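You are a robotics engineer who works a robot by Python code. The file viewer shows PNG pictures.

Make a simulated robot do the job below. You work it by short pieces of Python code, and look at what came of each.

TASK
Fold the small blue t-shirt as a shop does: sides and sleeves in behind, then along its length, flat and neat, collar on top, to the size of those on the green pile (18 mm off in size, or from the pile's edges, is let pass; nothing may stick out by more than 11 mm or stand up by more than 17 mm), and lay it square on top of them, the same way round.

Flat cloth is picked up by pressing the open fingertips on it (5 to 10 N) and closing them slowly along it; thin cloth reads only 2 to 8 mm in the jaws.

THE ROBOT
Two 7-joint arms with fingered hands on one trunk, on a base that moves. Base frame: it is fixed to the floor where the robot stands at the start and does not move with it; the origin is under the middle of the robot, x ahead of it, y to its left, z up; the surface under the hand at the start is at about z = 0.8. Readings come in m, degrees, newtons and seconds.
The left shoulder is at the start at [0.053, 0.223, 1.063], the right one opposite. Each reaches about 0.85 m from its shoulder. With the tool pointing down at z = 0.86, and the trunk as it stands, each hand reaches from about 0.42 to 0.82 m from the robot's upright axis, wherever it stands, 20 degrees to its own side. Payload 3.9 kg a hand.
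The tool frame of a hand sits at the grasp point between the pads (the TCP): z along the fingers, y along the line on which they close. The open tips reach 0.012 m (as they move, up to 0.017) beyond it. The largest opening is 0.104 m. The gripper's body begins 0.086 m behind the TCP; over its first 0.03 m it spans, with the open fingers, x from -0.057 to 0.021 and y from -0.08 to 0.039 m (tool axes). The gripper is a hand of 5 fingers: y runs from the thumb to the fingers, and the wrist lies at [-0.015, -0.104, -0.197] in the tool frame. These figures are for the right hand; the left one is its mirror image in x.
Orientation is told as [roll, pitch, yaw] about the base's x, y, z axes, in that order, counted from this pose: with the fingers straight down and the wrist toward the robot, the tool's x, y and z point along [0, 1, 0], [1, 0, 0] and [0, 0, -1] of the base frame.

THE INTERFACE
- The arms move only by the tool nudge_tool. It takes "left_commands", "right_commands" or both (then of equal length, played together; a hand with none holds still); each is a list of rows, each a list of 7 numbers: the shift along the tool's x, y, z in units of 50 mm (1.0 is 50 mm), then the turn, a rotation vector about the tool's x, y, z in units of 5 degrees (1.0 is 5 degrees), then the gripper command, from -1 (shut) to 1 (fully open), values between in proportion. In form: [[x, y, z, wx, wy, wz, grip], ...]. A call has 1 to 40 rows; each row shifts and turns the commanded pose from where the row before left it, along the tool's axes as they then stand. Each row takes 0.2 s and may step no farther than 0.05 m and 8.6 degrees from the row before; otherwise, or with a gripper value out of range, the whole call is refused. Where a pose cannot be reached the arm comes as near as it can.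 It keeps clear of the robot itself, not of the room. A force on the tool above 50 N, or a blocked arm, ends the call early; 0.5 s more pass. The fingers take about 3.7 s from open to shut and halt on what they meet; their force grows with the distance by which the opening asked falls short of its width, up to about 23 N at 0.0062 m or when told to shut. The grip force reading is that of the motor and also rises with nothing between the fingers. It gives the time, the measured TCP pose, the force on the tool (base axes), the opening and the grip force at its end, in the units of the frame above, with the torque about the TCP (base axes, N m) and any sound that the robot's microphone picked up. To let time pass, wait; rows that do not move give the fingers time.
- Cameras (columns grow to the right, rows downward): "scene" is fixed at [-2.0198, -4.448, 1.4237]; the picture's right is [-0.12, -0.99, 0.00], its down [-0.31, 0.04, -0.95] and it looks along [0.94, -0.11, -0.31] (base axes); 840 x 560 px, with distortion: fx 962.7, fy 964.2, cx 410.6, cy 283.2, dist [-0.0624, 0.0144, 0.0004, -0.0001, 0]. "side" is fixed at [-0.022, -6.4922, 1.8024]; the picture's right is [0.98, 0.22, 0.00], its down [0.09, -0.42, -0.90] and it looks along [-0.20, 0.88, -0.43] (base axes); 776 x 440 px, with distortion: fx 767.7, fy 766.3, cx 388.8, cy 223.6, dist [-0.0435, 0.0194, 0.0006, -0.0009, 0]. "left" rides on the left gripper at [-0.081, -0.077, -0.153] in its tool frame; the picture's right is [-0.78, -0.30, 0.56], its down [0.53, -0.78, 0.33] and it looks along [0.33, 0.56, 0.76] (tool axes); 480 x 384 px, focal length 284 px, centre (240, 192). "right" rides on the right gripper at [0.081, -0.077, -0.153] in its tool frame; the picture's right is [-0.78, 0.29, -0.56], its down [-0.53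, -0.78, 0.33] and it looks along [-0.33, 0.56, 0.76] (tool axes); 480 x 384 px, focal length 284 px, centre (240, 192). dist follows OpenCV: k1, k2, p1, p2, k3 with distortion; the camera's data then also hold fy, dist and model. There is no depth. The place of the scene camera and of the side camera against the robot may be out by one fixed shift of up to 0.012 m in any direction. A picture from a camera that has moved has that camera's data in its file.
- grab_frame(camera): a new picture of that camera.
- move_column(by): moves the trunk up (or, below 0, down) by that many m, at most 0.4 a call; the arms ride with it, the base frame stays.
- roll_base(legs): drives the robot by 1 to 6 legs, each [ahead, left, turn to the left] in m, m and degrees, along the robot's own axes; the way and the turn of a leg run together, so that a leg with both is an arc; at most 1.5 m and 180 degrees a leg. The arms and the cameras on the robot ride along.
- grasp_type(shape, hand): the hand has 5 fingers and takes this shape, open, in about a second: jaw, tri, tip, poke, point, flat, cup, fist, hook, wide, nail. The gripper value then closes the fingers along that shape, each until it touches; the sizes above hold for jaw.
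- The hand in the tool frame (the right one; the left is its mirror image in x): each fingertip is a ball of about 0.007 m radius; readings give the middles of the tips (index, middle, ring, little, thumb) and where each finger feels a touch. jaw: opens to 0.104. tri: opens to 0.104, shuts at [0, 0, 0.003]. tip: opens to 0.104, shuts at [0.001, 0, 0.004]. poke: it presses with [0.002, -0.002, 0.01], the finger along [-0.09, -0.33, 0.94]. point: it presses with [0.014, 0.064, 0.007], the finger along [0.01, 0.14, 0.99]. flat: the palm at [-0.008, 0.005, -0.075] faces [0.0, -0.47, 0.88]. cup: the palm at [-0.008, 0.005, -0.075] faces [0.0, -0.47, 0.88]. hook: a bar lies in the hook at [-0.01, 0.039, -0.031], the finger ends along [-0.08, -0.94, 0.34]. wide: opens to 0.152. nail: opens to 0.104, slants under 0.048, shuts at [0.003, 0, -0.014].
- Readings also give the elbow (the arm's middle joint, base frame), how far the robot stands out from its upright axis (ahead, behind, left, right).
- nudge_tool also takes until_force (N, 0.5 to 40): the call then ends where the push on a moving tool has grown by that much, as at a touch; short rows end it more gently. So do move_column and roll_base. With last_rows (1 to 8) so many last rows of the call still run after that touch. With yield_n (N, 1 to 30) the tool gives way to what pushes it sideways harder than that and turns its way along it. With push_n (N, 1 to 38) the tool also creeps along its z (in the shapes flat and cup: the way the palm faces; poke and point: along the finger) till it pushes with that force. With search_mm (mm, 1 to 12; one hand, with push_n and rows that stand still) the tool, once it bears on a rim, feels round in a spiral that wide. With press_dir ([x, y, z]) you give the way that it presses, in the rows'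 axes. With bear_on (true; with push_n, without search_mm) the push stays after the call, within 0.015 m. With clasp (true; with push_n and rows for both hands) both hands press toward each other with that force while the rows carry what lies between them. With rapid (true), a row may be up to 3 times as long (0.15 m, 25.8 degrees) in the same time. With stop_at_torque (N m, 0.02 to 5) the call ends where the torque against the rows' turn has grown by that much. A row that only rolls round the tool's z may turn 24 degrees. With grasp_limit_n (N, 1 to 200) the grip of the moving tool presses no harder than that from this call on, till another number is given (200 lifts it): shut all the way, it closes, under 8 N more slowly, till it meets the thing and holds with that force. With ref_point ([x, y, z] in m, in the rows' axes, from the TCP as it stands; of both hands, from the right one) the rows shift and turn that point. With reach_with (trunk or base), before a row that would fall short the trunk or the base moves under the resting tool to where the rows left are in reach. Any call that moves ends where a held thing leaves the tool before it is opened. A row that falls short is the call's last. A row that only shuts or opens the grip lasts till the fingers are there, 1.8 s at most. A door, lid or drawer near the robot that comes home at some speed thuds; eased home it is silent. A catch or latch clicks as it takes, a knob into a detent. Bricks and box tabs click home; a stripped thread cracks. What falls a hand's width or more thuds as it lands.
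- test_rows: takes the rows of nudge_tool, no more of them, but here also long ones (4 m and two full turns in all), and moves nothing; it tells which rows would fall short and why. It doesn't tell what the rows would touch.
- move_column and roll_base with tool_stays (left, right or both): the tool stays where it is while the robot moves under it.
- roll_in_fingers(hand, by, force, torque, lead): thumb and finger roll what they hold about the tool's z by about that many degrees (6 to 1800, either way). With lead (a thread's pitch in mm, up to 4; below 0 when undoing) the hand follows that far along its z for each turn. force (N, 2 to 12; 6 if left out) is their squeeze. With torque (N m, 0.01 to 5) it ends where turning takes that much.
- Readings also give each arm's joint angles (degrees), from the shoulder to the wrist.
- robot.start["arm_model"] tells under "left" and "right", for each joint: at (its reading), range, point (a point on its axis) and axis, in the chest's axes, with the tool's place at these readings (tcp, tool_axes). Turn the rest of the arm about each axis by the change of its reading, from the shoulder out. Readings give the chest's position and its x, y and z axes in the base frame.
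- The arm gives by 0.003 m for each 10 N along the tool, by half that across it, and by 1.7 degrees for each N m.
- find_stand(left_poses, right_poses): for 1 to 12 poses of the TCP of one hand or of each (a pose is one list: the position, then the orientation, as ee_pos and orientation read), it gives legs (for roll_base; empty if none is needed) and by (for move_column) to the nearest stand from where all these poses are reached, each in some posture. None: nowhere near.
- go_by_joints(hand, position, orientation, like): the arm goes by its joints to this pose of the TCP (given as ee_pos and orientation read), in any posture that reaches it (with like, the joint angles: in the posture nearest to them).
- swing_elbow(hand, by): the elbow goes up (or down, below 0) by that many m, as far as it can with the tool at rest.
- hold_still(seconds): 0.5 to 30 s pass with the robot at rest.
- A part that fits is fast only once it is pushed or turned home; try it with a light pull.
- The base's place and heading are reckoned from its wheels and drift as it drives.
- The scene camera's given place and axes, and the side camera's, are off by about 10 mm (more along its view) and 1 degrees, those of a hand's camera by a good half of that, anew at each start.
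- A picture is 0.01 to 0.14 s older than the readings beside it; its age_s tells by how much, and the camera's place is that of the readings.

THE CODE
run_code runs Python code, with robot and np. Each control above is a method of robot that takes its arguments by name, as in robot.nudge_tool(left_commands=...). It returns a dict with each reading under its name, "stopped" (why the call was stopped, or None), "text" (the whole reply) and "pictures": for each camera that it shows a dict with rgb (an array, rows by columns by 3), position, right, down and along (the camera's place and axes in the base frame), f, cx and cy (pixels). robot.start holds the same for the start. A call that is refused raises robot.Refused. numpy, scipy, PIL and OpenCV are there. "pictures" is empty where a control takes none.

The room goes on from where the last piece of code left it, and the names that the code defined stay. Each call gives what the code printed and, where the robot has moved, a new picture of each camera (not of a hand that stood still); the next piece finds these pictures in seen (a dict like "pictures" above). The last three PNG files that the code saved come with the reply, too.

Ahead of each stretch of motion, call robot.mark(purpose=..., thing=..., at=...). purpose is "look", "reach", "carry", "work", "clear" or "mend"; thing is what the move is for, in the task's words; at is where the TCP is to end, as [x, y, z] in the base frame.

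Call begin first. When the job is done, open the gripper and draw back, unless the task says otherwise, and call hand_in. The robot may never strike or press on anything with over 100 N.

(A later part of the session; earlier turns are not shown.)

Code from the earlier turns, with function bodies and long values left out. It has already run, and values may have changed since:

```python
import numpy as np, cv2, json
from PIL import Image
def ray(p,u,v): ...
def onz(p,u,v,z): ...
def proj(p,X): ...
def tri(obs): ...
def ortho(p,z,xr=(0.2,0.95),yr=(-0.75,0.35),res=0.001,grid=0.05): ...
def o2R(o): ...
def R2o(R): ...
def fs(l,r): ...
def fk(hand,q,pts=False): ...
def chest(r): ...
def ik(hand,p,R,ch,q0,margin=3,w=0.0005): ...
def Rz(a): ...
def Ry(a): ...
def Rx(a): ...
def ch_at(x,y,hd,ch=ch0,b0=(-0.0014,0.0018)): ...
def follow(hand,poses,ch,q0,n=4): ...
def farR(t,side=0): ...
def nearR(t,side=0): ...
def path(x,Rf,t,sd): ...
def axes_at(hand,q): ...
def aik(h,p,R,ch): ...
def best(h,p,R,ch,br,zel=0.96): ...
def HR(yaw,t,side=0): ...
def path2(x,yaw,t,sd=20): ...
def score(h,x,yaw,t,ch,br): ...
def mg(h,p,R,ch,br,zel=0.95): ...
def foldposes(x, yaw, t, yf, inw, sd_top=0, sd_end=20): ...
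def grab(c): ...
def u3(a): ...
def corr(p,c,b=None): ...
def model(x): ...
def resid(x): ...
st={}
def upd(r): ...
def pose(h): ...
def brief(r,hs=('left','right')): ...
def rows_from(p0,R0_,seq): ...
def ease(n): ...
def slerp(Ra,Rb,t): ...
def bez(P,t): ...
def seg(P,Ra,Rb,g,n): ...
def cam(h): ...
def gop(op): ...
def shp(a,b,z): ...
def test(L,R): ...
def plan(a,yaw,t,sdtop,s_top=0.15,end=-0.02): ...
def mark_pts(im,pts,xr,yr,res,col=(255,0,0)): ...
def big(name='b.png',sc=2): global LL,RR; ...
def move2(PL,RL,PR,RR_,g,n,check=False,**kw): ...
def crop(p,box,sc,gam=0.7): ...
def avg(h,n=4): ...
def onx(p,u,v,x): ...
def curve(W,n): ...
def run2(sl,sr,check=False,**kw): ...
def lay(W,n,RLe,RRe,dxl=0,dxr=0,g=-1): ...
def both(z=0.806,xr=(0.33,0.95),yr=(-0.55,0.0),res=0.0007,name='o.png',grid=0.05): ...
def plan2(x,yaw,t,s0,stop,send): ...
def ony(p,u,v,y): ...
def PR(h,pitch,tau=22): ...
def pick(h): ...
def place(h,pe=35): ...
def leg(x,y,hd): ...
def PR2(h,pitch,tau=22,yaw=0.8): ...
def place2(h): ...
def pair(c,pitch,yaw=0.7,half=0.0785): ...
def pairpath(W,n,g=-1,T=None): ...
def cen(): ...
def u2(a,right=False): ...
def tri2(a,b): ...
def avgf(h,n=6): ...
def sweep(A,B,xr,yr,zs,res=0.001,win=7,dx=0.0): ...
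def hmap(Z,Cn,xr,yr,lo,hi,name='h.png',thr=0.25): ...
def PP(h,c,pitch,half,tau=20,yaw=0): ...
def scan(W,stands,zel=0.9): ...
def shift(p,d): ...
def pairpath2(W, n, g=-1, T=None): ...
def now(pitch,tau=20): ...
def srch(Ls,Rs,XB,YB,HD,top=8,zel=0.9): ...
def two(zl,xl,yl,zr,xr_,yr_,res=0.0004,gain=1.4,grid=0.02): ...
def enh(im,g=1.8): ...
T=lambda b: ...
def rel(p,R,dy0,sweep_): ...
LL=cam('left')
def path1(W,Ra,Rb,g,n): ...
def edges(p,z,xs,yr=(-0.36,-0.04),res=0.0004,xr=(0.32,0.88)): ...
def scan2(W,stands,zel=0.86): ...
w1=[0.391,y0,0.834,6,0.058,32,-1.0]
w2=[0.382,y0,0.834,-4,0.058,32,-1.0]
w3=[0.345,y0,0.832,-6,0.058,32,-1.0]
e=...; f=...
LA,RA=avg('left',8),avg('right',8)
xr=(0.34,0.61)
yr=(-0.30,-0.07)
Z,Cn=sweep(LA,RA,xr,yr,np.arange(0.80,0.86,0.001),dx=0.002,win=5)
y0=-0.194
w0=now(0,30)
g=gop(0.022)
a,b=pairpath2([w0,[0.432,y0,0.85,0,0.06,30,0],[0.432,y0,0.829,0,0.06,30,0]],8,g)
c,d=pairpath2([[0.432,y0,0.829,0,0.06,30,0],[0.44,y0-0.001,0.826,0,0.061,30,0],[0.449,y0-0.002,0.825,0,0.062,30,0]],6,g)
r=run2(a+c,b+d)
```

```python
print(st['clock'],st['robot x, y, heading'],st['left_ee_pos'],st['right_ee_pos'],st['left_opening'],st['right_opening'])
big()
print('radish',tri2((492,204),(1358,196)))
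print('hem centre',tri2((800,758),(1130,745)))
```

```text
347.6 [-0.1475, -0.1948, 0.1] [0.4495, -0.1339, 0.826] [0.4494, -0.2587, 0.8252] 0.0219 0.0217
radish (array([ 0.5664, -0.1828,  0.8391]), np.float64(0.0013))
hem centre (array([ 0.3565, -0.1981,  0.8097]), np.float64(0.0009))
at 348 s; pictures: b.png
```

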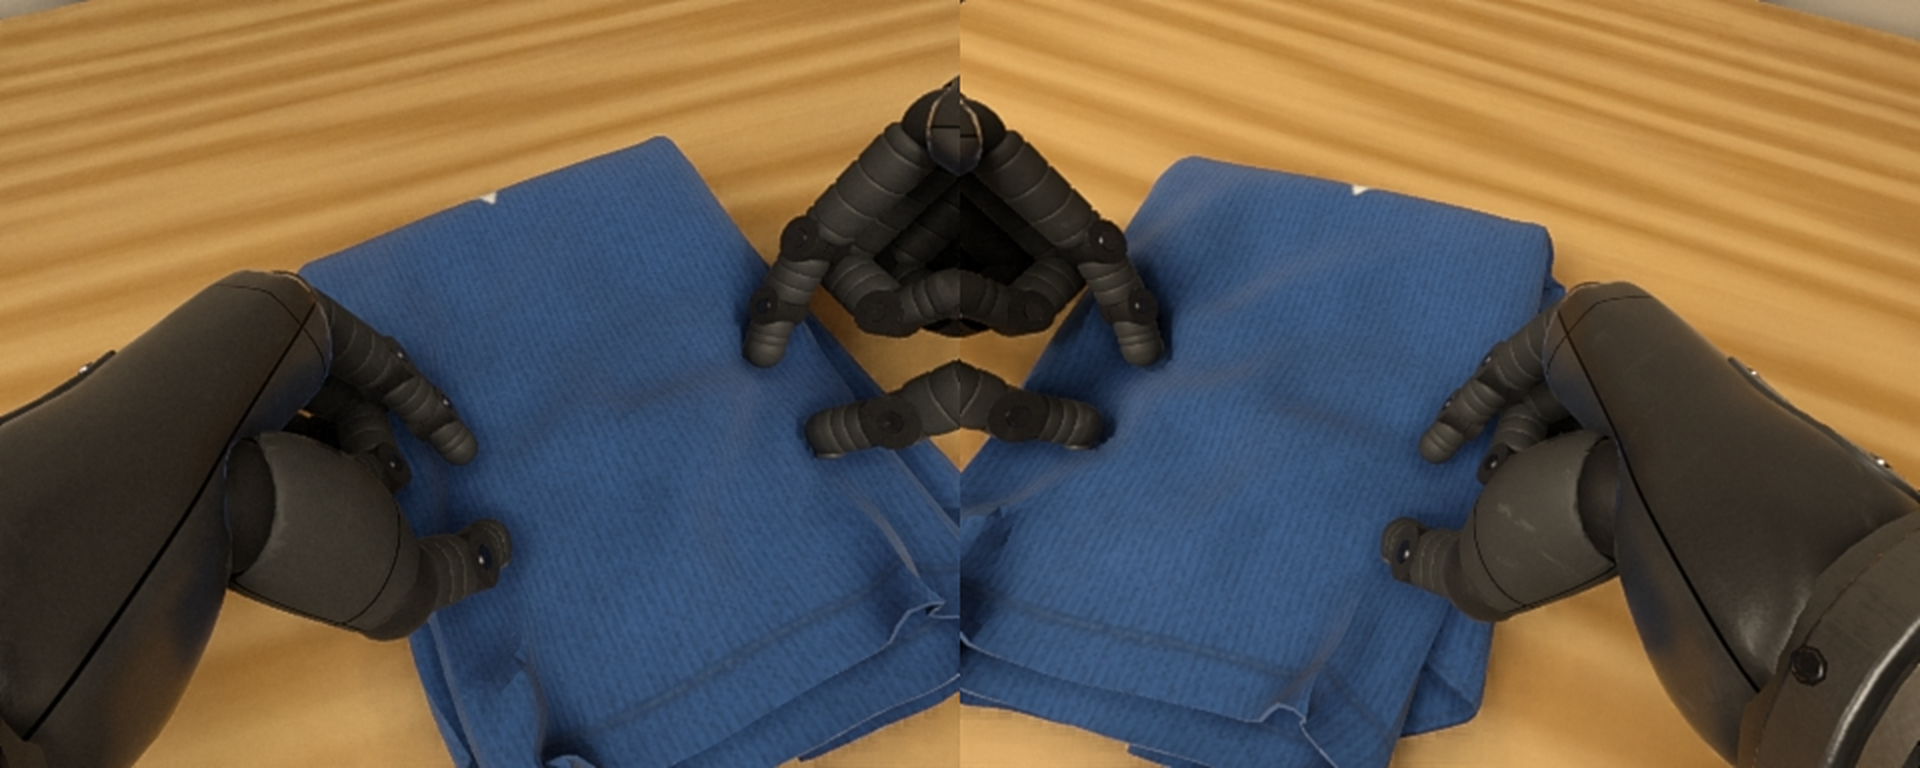

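```python
robot.mark(purpose='work',thing='slide the folded blue t-shirt to the table edge',at=[0.342,-0.134,0.814])
w0=now(0,30);w0[6]=0;g=gop(0.022);yc=w0[1]
w1=[w0[0],yc,0.8135,0,0.0625,30,0]
a,b=pairpath2([w0,w1],4,g)
c,d=pairpath2([w1,[w0[0]-0.025,yc,0.8135,0,0.0625,30,0]],6,g)
r=run2(a+[a[-1]]+c,b+[b[-1]]+d)
if r:
    big(); two(0.82,(0.28,0.64),(-0.33,-0.06),0.82,(0.28,0.64),(-0.33,-0.06))
```

```text
t 350.3 stopped None
  left [0.4262, -0.1336, 0.8183] [-30.1, -0.4, 0.0] F [3.7, -0.2, 7.7] op 0.0205 gf 0.0 q [59.4, 33.8, -51.9, 102.5, 44.8, -64.1, 64.2] el [0.13, 0.199, 0.897]
  right [0.4257, -0.2582, 0.817] [30.0, -0.4, -0.1] F [1.0, -1.3, 4.7] op 0.0177 gf 1.3 q [47.0, 23.0, -31.8, 103.0, 37.5, -75.0, 50.5] el [0.109, -0.534, 0.836]
  | left joints allow a turn about the tool's z of: [180.0, -140.0]
  | right joints allow a turn about the tool's z of: [140.0, -180.0]
at 351 s; pictures: scene, right, left, side, b.png, o.png
```

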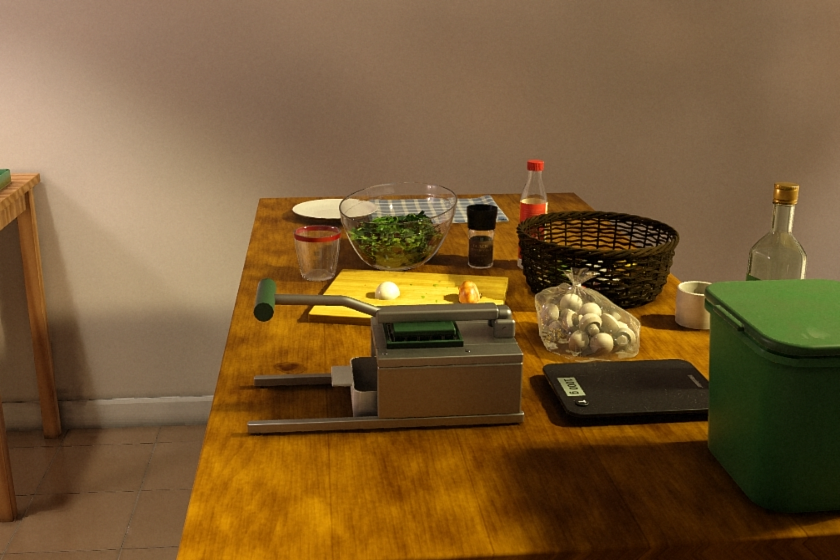

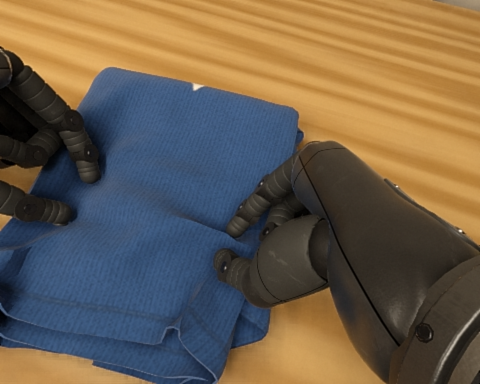

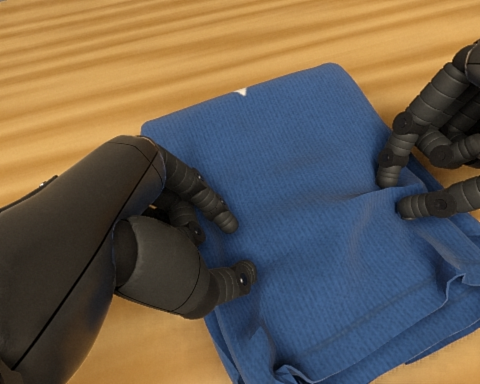

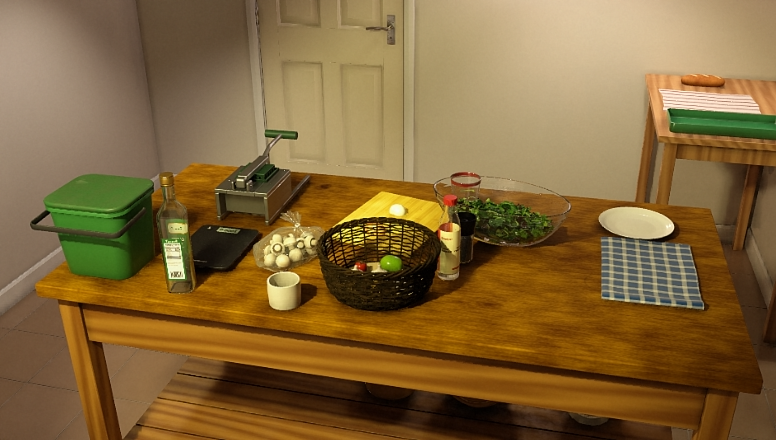

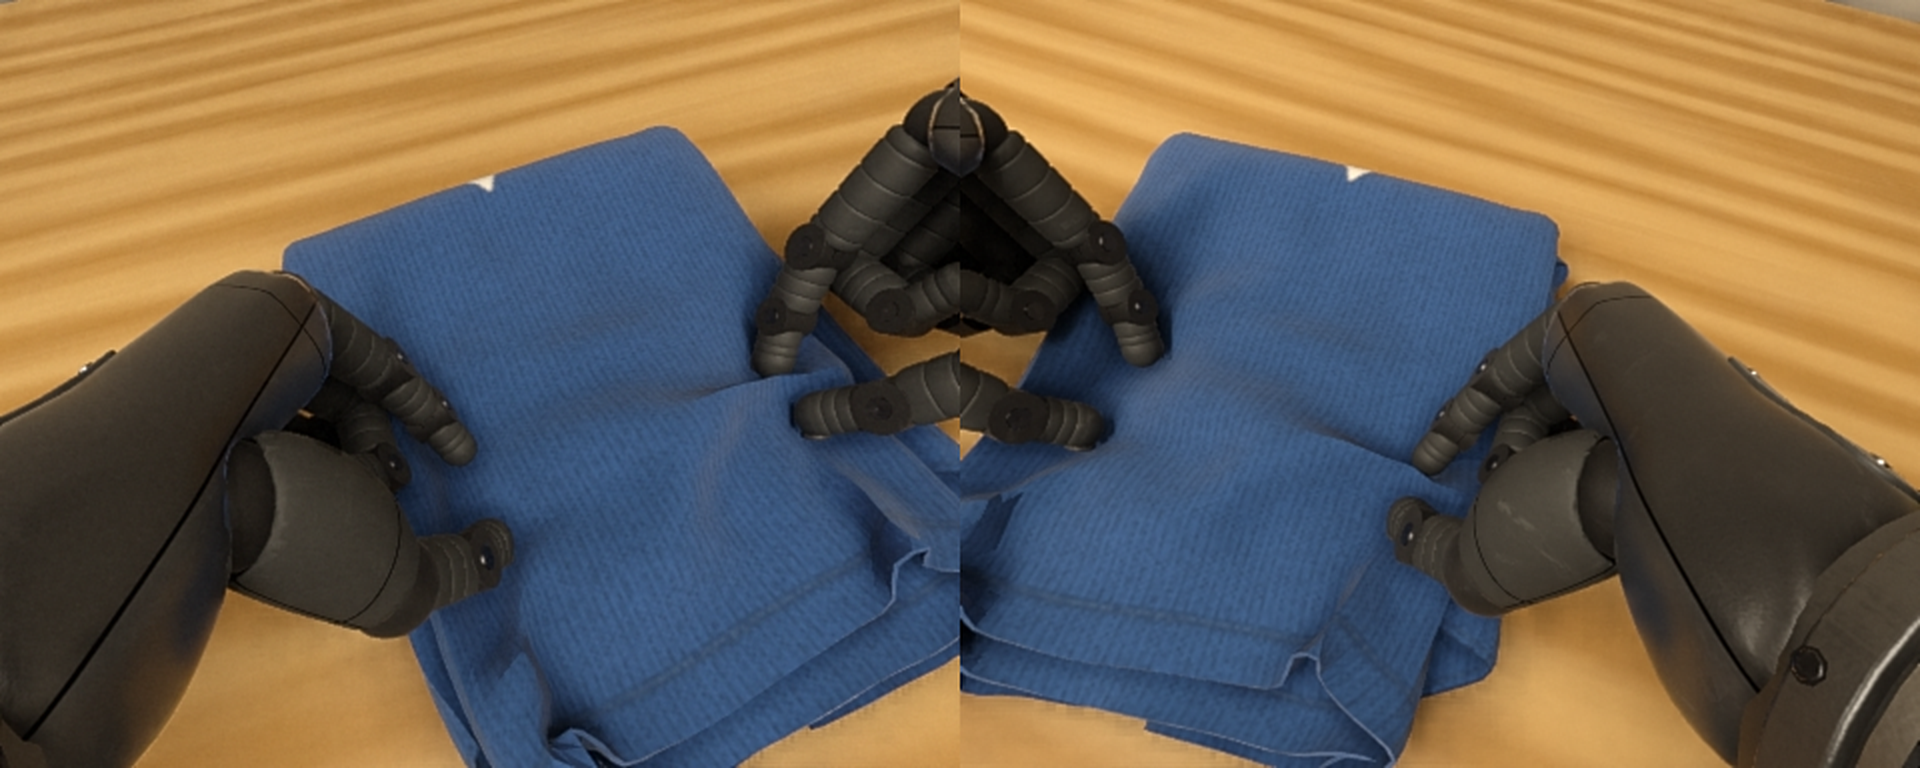

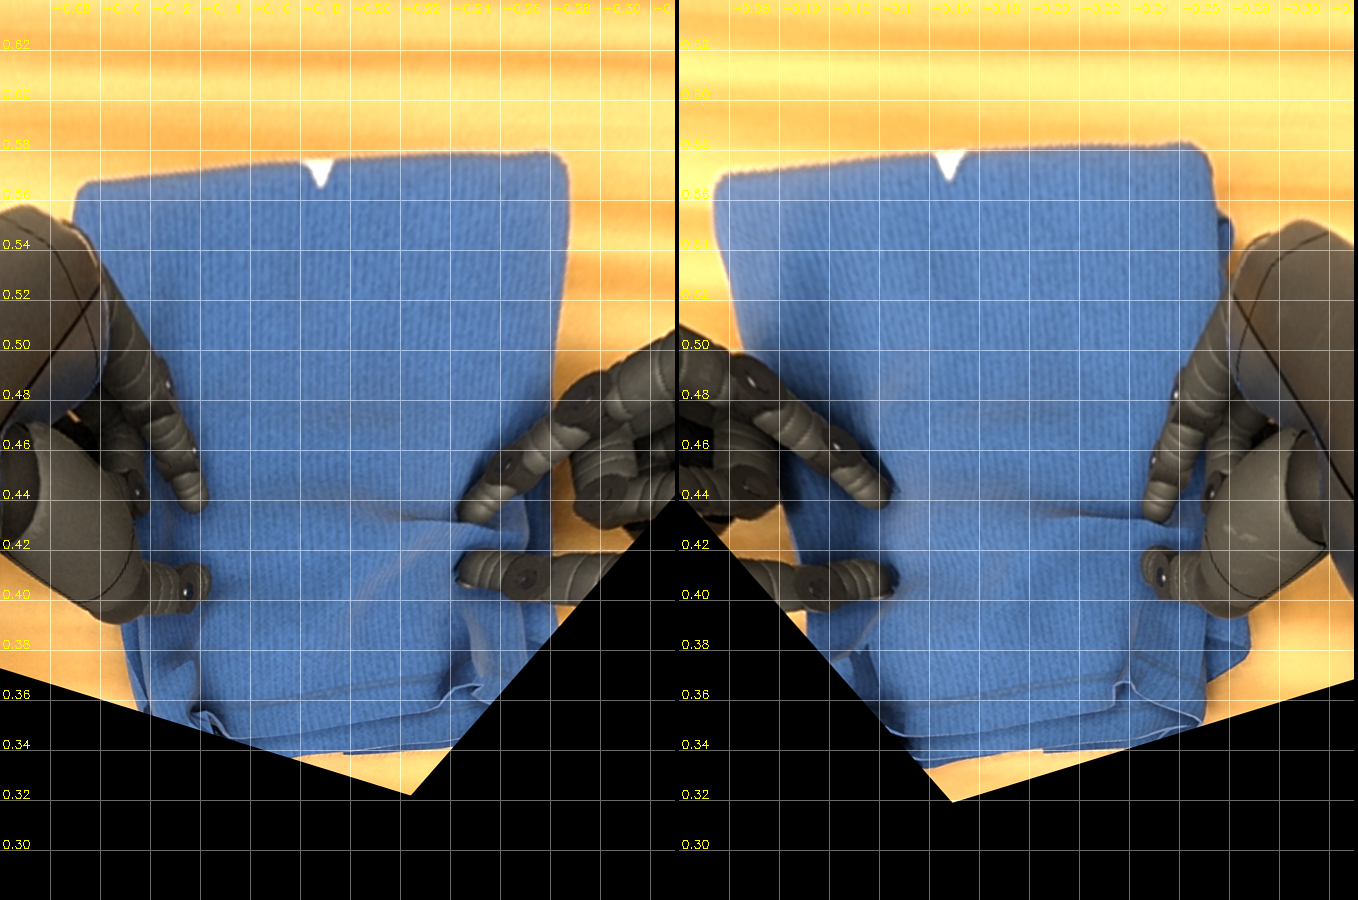

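```python
def slide(dx,n,g,dz=0):
    out=[]
    for h in('left','right'):
        p,R=pose(h);T_=np.r_[0,ease(n)]
        out.append([[*map(float,R.T@np.array([dx,0,dz])*d/0.05),0,0,0,g] for d in np.diff(T_)])
    r=robot.nudge_tool(left_commands=out[0],right_commands=out[1]);brief(r);return r
r=slide(-0.045,9,gop(0.022))
big(); two(0.82,(0.24,0.60),(-0.33,-0.06),0.82,(0.24,0.60),(-0.33,-0.06))
```

```text
t 353.6 stopped None
  left [0.3815, -0.1334, 0.8182] [-30.1, -0.3, 0.0] F [3.6, -0.7, 7.2] op 0.0226 gf 0.0 q [55.5, 37.2, -51.3, 112.7, 41.8, -67.2, 69.6] el [0.111, 0.215, 0.889]
  right [0.3806, -0.2586, 0.8174] [30.1, -0.5, -0.1] F [1.7, -0.9, 5.2] op 0.0177 gf 0.7 q [41.9, 25.6, -31.3, 113.3, 35.8, -78.1, 54.7] el [0.085, -0.548, 0.824]
  | left joints allow a turn about the tool's z of: [210.0, -120.0]
  | right joints allow a turn about the tool's z of: [120.0, -210.0]
at 354 s; pictures: scene, right, left, side, b.png, o.png
```

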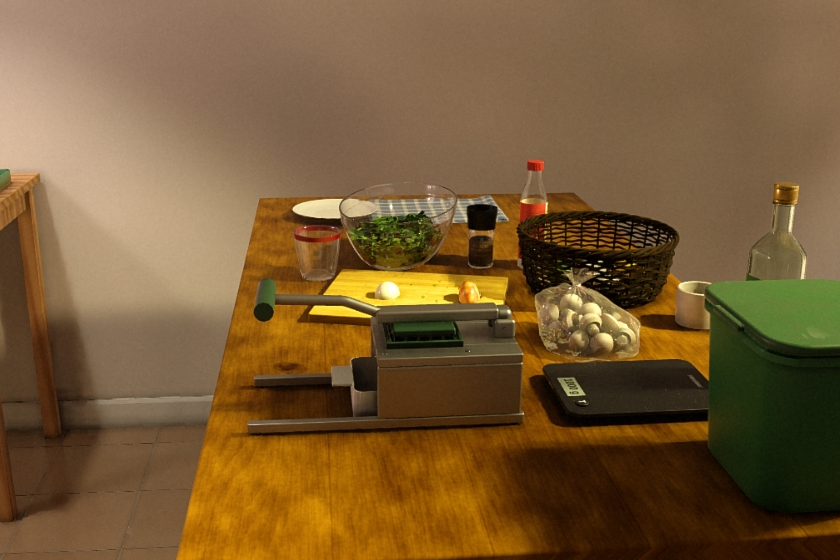

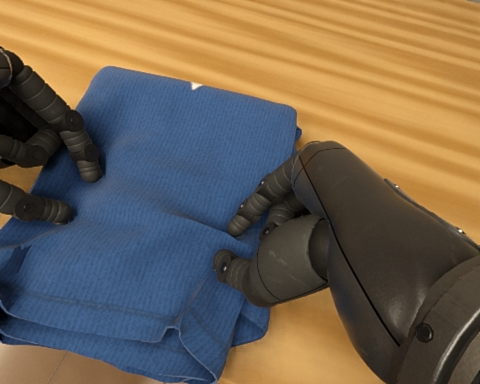

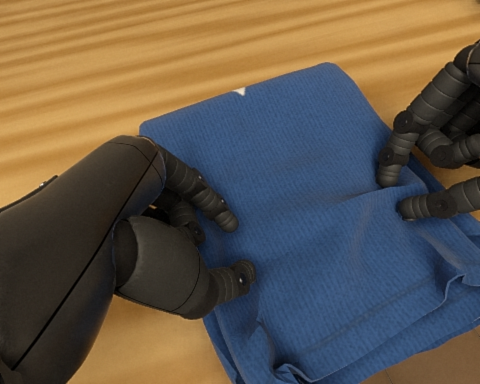

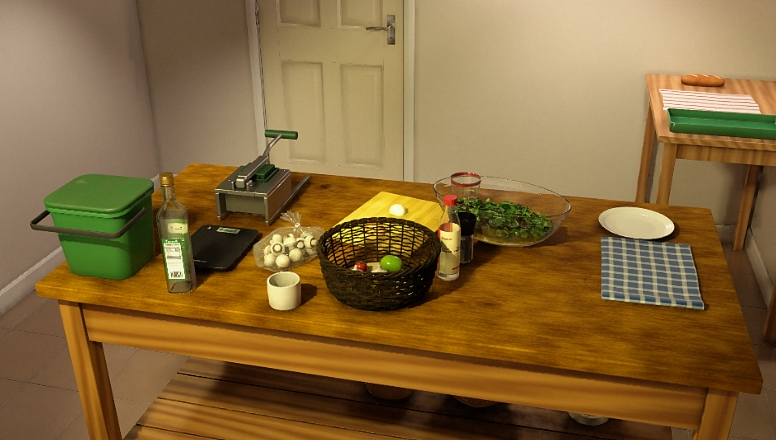

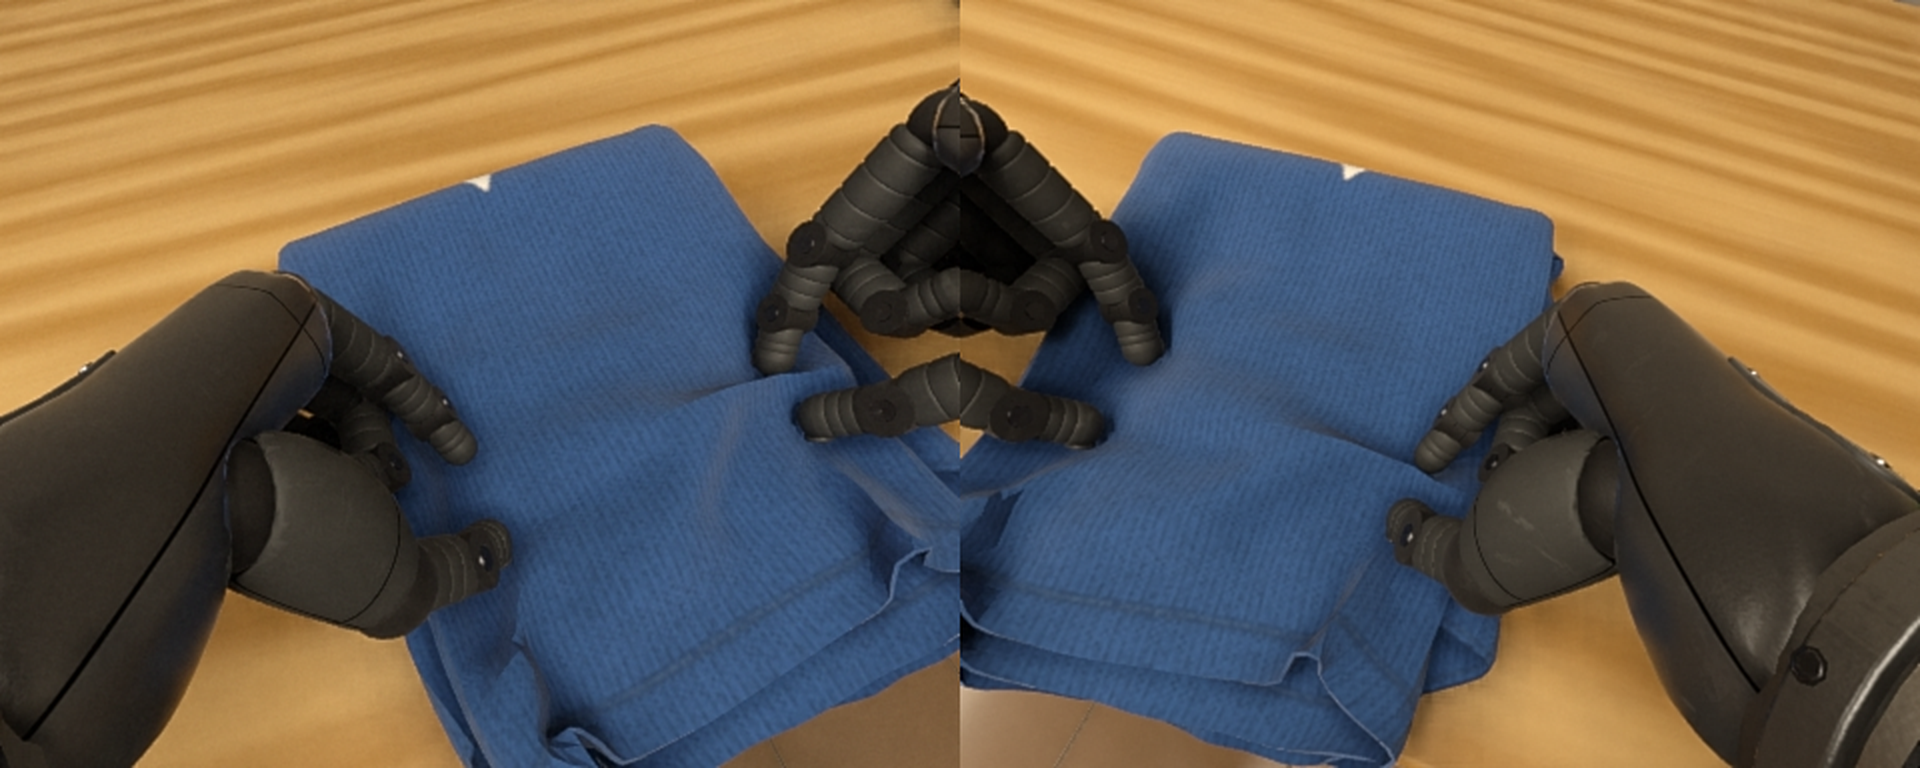

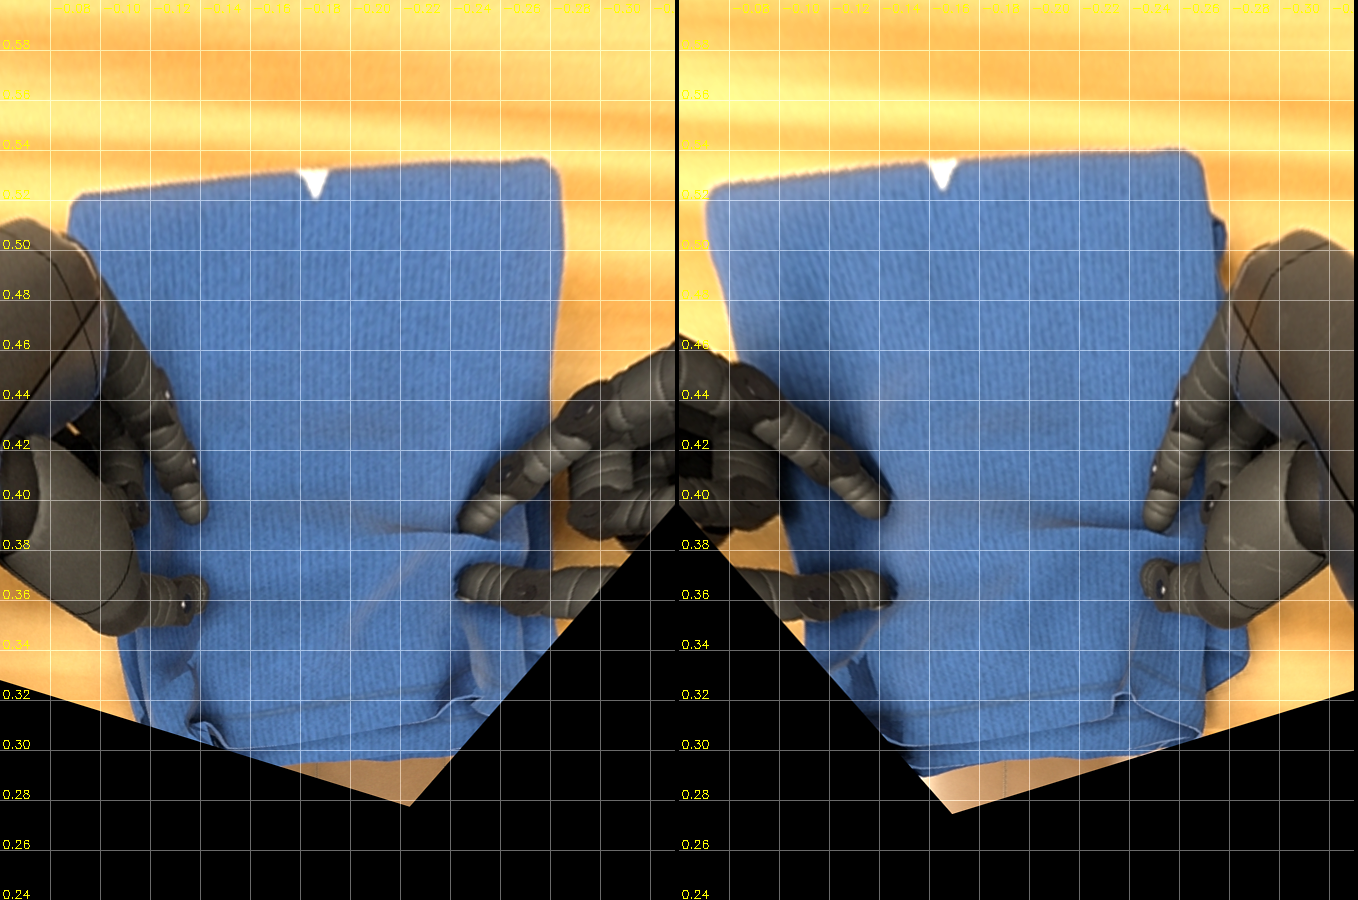

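```python
out=[];g=gop(0.022)
for h,dx in(('left',-0.055),('right',-0.063)):
    p,R=pose(h);T_=np.r_[0,ease(11)]
    rows=[[*map(float,R.T@np.array([dx,0,0])*d/0.05),0,0,0,g] for d in np.diff(T_)]
    rows+=[[*map(float,R.T@np.array([0,0,dz])/0.05),0,0,0,g] for dz in (0.004,0.008,0.014,0.018,0.014,0.006)]
    out.append(rows)
print('\n'.join(l for l in robot.test_rows(left_commands=out[0],right_commands=out[1])['text'].split('\n') if 'fingertips' not in l))
r=robot.nudge_tool(left_commands=out[0],right_commands=out[1]);brief(r)
big(); two(0.82,(0.20,0.54),(-0.33,-0.06),0.82,(0.20,0.54),(-0.33,-0.06))
```

```text
every row is in reach
t 358.3 stopped None
  left [0.3256, -0.1335, 0.8765] [-29.8, 0.2, 0.0] F [0.3, -0.7, -1.5] op 0.0201 gf 0.0 q [59.5, 40.2, -48.9, 126.5, 45.8, -78.7, 77.6] el [0.115, 0.23, 0.911]
  right [0.3171, -0.2582, 0.8776] [29.8, 0.0, 0.0] F [-0.1, -1.2, -1.4] op 0.0232 gf 0.0 q [44.4, 27.1, -29.2, 128.7, 39.1, -92.6, 63.6] el [0.094, -0.557, 0.835]
  | left joints allow a turn about the tool's z of: [230.0, -100.0]
  | right joints allow a turn about the tool's z of: [100.0, -230.0]
at 358 s; pictures: scene, right, left, side, b.png, o.png
```

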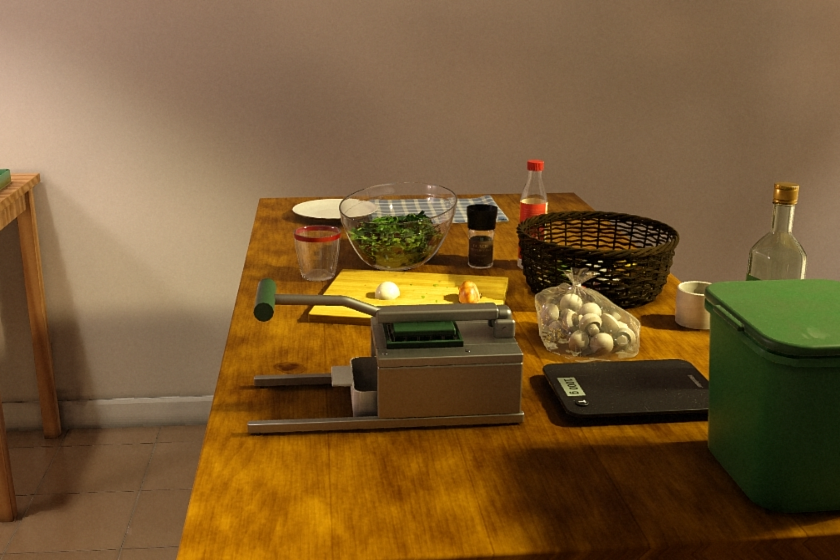

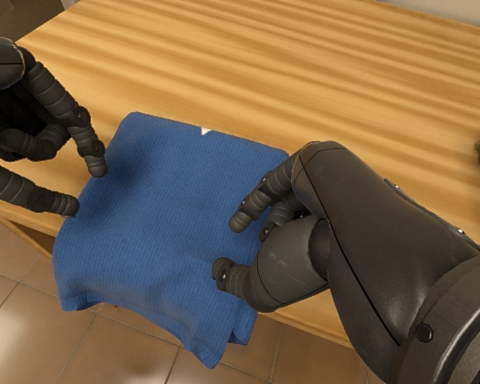

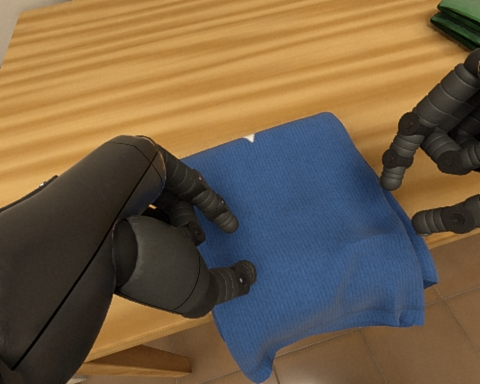

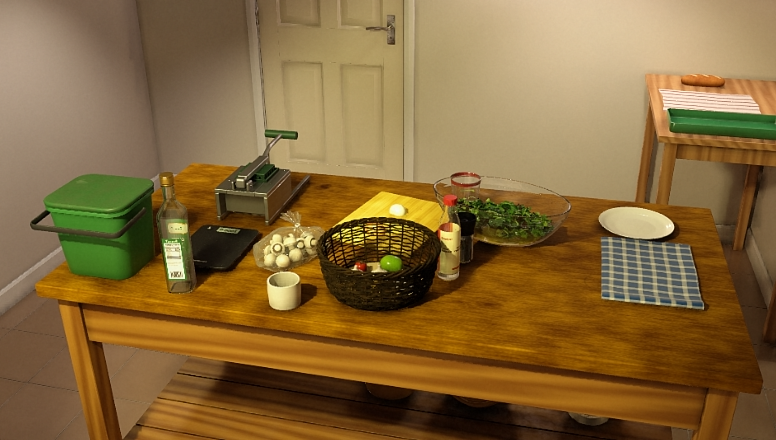

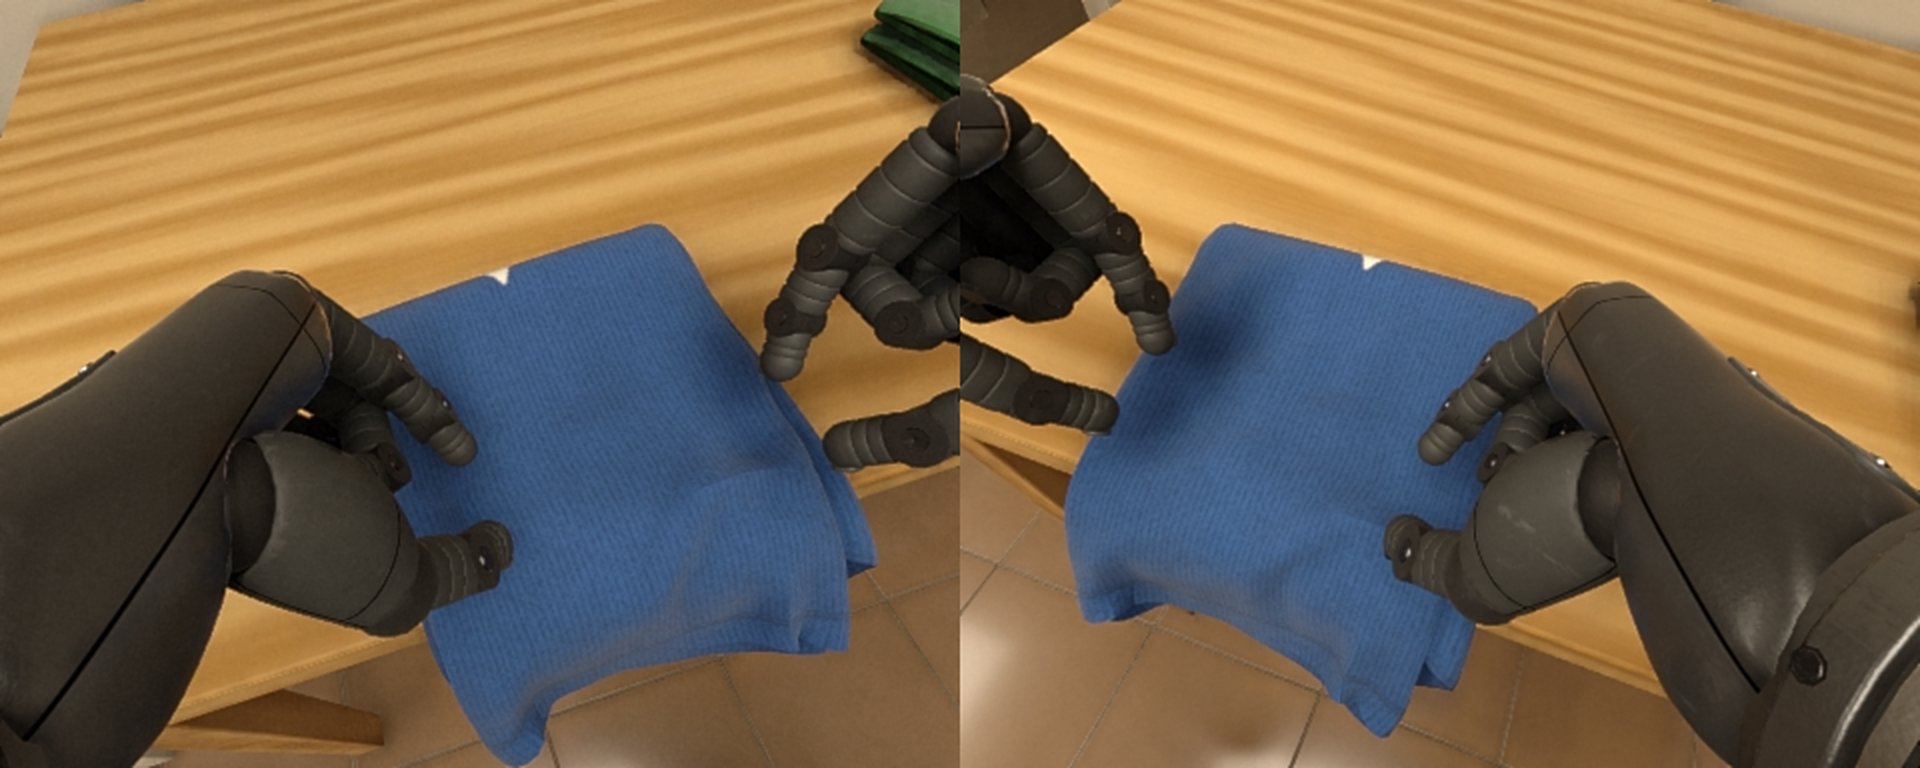

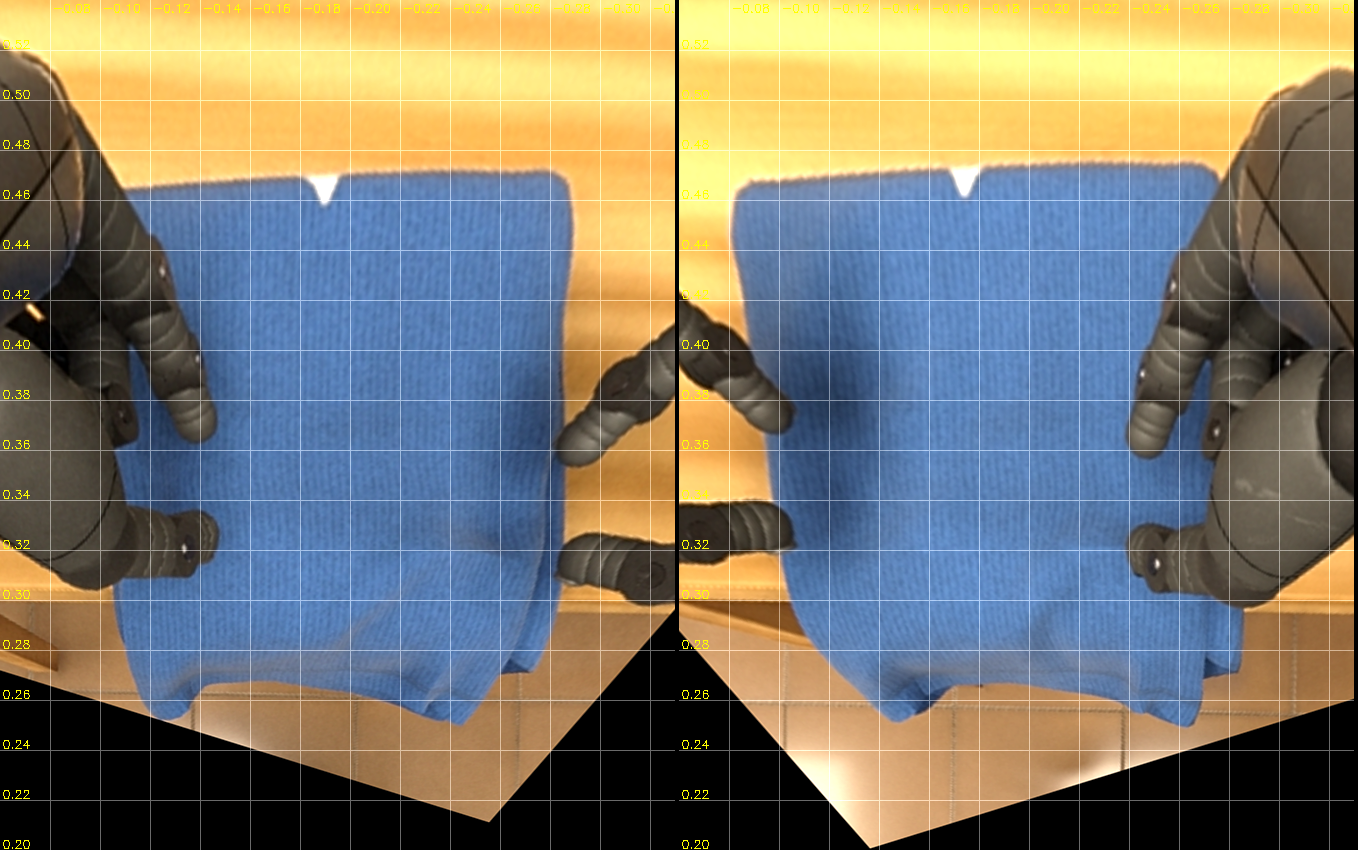

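```python
robot.mark(purpose='reach',thing='collar end of the folded blue t-shirt',at=[0.22,-0.124,0.795])
r=robot.roll_base(legs=[leg(-0.325,-0.195,0)]); brief(r); print(st['robot x, y, heading'])
w0=now(0,30);y0=-0.194
a,b=pairpath2([w0,[0.17,y0,0.85,35,0.067,28,0],[0.205,y0,0.795,72,0.07,26,0]],16,gop(0.085))
r=run2(a,b)
if r: big()
```

```text
t 360.3 stopped None
  left [0.1494, -0.1358, 0.877] [-29.8, 0.1, -0.2] F [1.2, -0.7, -0.9] op 0.0201 gf 0.2 q [59.4, 40.2, -48.9, 126.5, 45.8, -78.8, 77.7] el [-0.06, 0.228, 0.911]
  right [0.1404, -0.2606, 0.8781] [29.8, -0.1, -0.2] F [-0.7, -1.3, -1.6] op 0.0234 gf 0.1 q [44.3, 27.1, -29.2, 128.8, 39.1, -92.6, 63.6] el [-0.083, -0.558, 0.835]
[-0.3254, -0.1909, -0.1]
t 364.8 stopped None
  left [0.2055, -0.1242, 0.7954] [-26.4, -72.0, 0.5] F [-0.7, 0.1, -1.6] op 0.0891 gf 0.0 q [15.1, 27.7, -40.6, 102.5, -114.1, -29.0, 144.2] el [-0.221, 0.169, 0.773]
  right [0.2057, -0.2645, 0.7945] [25.5, -71.9, 0.7] F [-1.4, 1.1, -2.5] op 0.0846 gf 0.0 q [1.9, -1.1, -8.4, 102.4, -44.5, 19.9, 53.9] el [-0.289, -0.408, 0.737]
  | left joints allow a turn about the tool's z of: [280.0, -70.0]
  | right joints allow a turn about the tool's z of: [10.0, -280.0]
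at 365 s; pictures: scene, right, left, side, b.png
```

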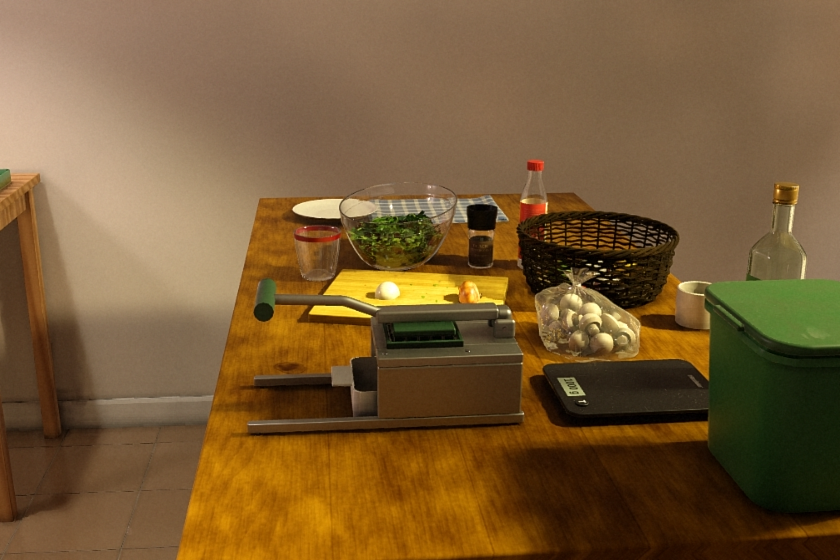

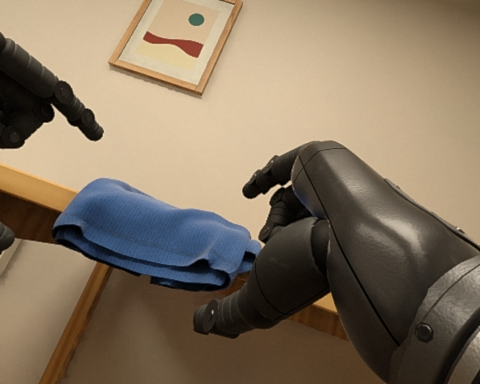

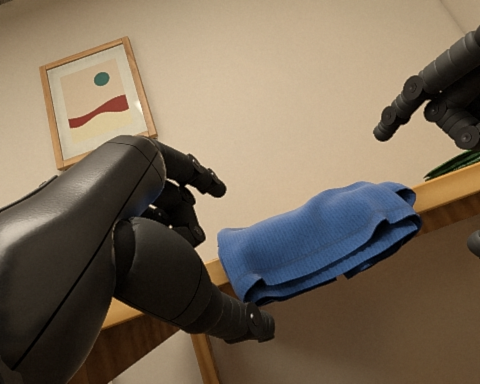

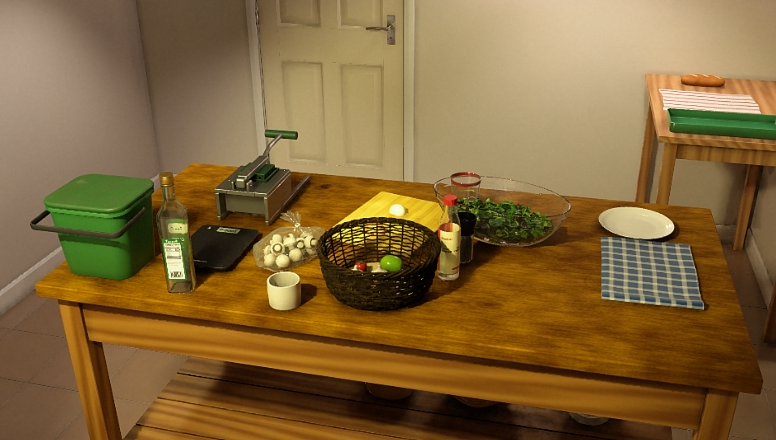

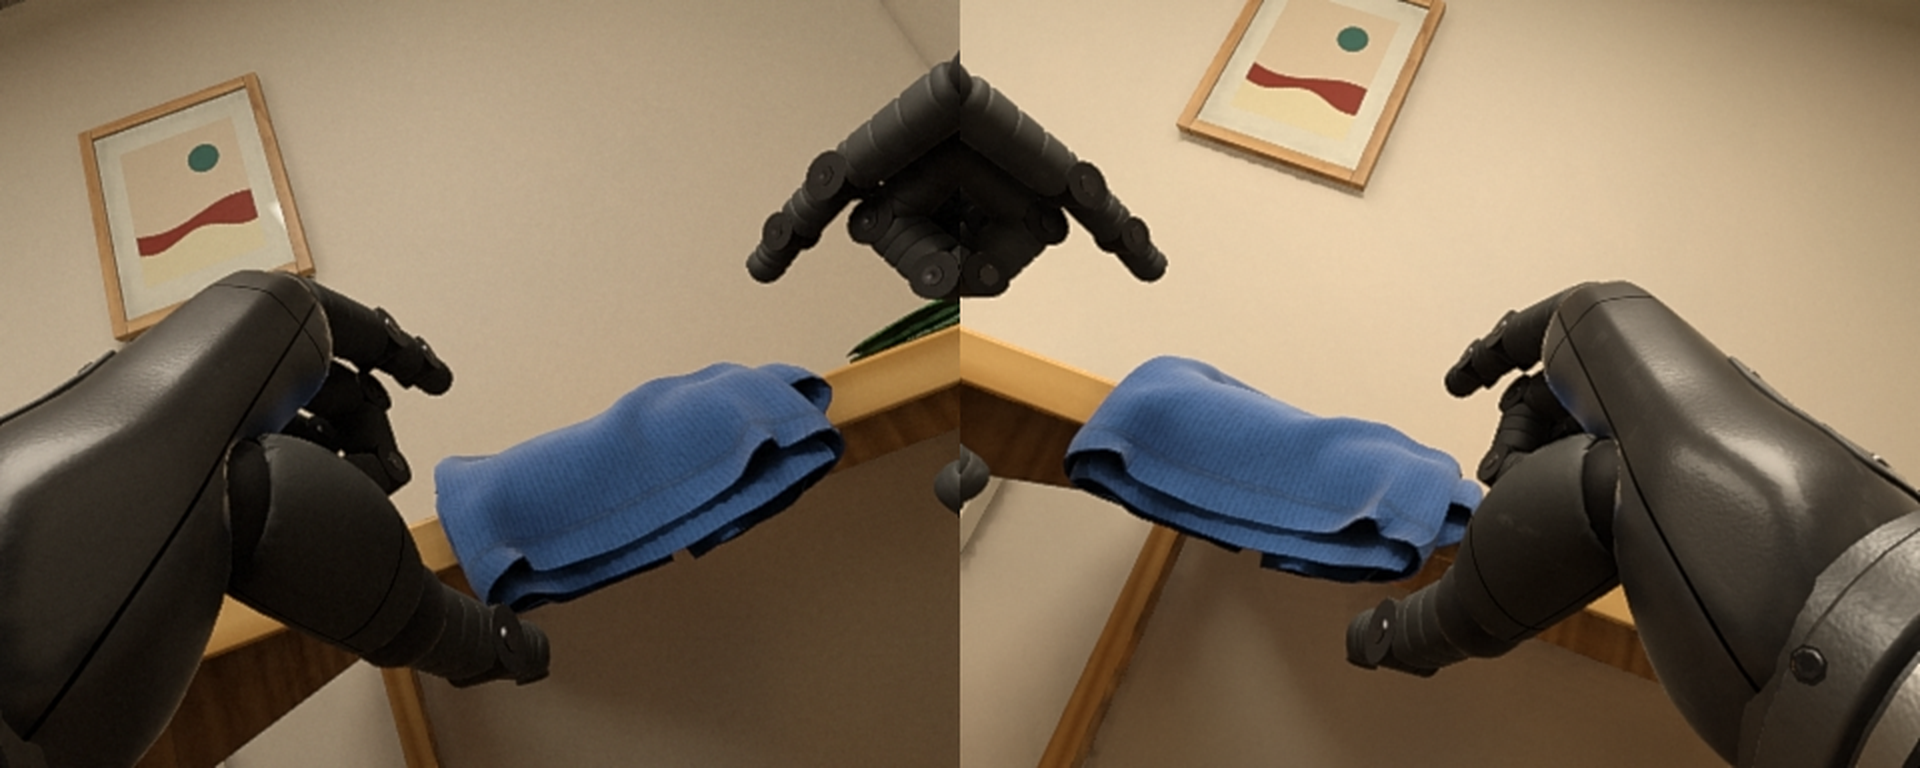

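```python
print('flap corners',tri2((673,561),(1241,551)),tri2((696,558),(1261,567)))
print('left pleat',tri2((524,560),(1120,453)),'right pleat',tri2((770,439),(1371,518)))
print('R shoulder corner',tri2((830,385),(1478,510)))
LA,RA=avg('left',6),avg('right',6)
def front(p,x,yr=(-0.33,-0.06),zr=(0.72,0.86),res=0.0003,grid=0.02):
    ys=np.arange(yr[1],yr[0],-res);zs=np.arange(zr[1],zr[0],-res);ZZ,YY=np.meshgrid(zs,ys,indexing='ij')
    uv,zc=proj(p,np.stack([np.full_like(ZZ,x),YY,ZZ],-1));uv[zc<0.01]=-10
    im=np.ascontiguousarray(enh(cv2.remap(p['rgb'],uv[...,0].astype('f4'),uv[...,1].astype('f4'),cv2.INTER_CUBIC),2.2))
    for z in np.arange(np.ceil(zr[0]/grid)*grid,zr[1],grid):
        r_=int((zr[1]-z)/res);cv2.line(im,(0,r_),(im.shape[1],r_),(255,255,255),1);cv2.putText(im,f'{z:.2f}',(2,r_-2),0,0.45,(255,0,0),1)
    for y in np.arange(np.ceil(yr[0]/grid)*grid,yr[1],grid):
        c=int((yr[1]-y)/res);cv2.line(im,(c,0),(c,im.shape[0]),(255,255,255),1);cv2.putText(im,f'{y:.2f}',(c+2,12),0,0.4,(255,0,0),1)
    return im
Image.fromarray(np.vstack([np.hstack([front(LA,x),front(RA,x)]) for x in (0.27,0.305)])).save('o.png')
print(LA['position'],RA['position'])
for h in('left','right'):
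    p,R=pose(h);print(h,[(p+R@np.array(t)).round(4) for t in st[h+'_fingertips']])
```

```text
flap corners (array([ 0.2692, -0.1938,  0.749 ]), np.float64(0.0021)) (array([ 0.2722, -0.2038,  0.7461]), np.float64(0.0015))
left pleat (array([ 0.2509, -0.1364,  0.7699]), np.float64(0.0021)) right pleat (array([ 0.2471, -0.2425,  0.7803]), np.float64(0.0015))
R shoulder corner (array([ 0.2611, -0.2833,  0.796 ]), np.float64(0.0045))
[ 0.02202862 -0.13525109  0.77554163] [ 0.01235174 -0.25924098  0.77690464]
left [array([ 0.2241, -0.1267,  0.8409]), array([ 0.1678, -0.0952,  0.8045]), array([ 0.1663, -0.0783,  0.8   ]), array([ 0.1649, -0.0646,  0.8001]), array([ 0.1921, -0.1248,  0.7458])]
right [array([ 0.2243, -0.262 ,  0.8391]), array([ 0.1681, -0.2926,  0.8027]), array([ 0.1669, -0.3112,  0.7995]), array([ 0.1661, -0.3257,  0.7989]), array([ 0.1925, -0.2642,  0.7457])]
at 365 s; pictures: o.png
```

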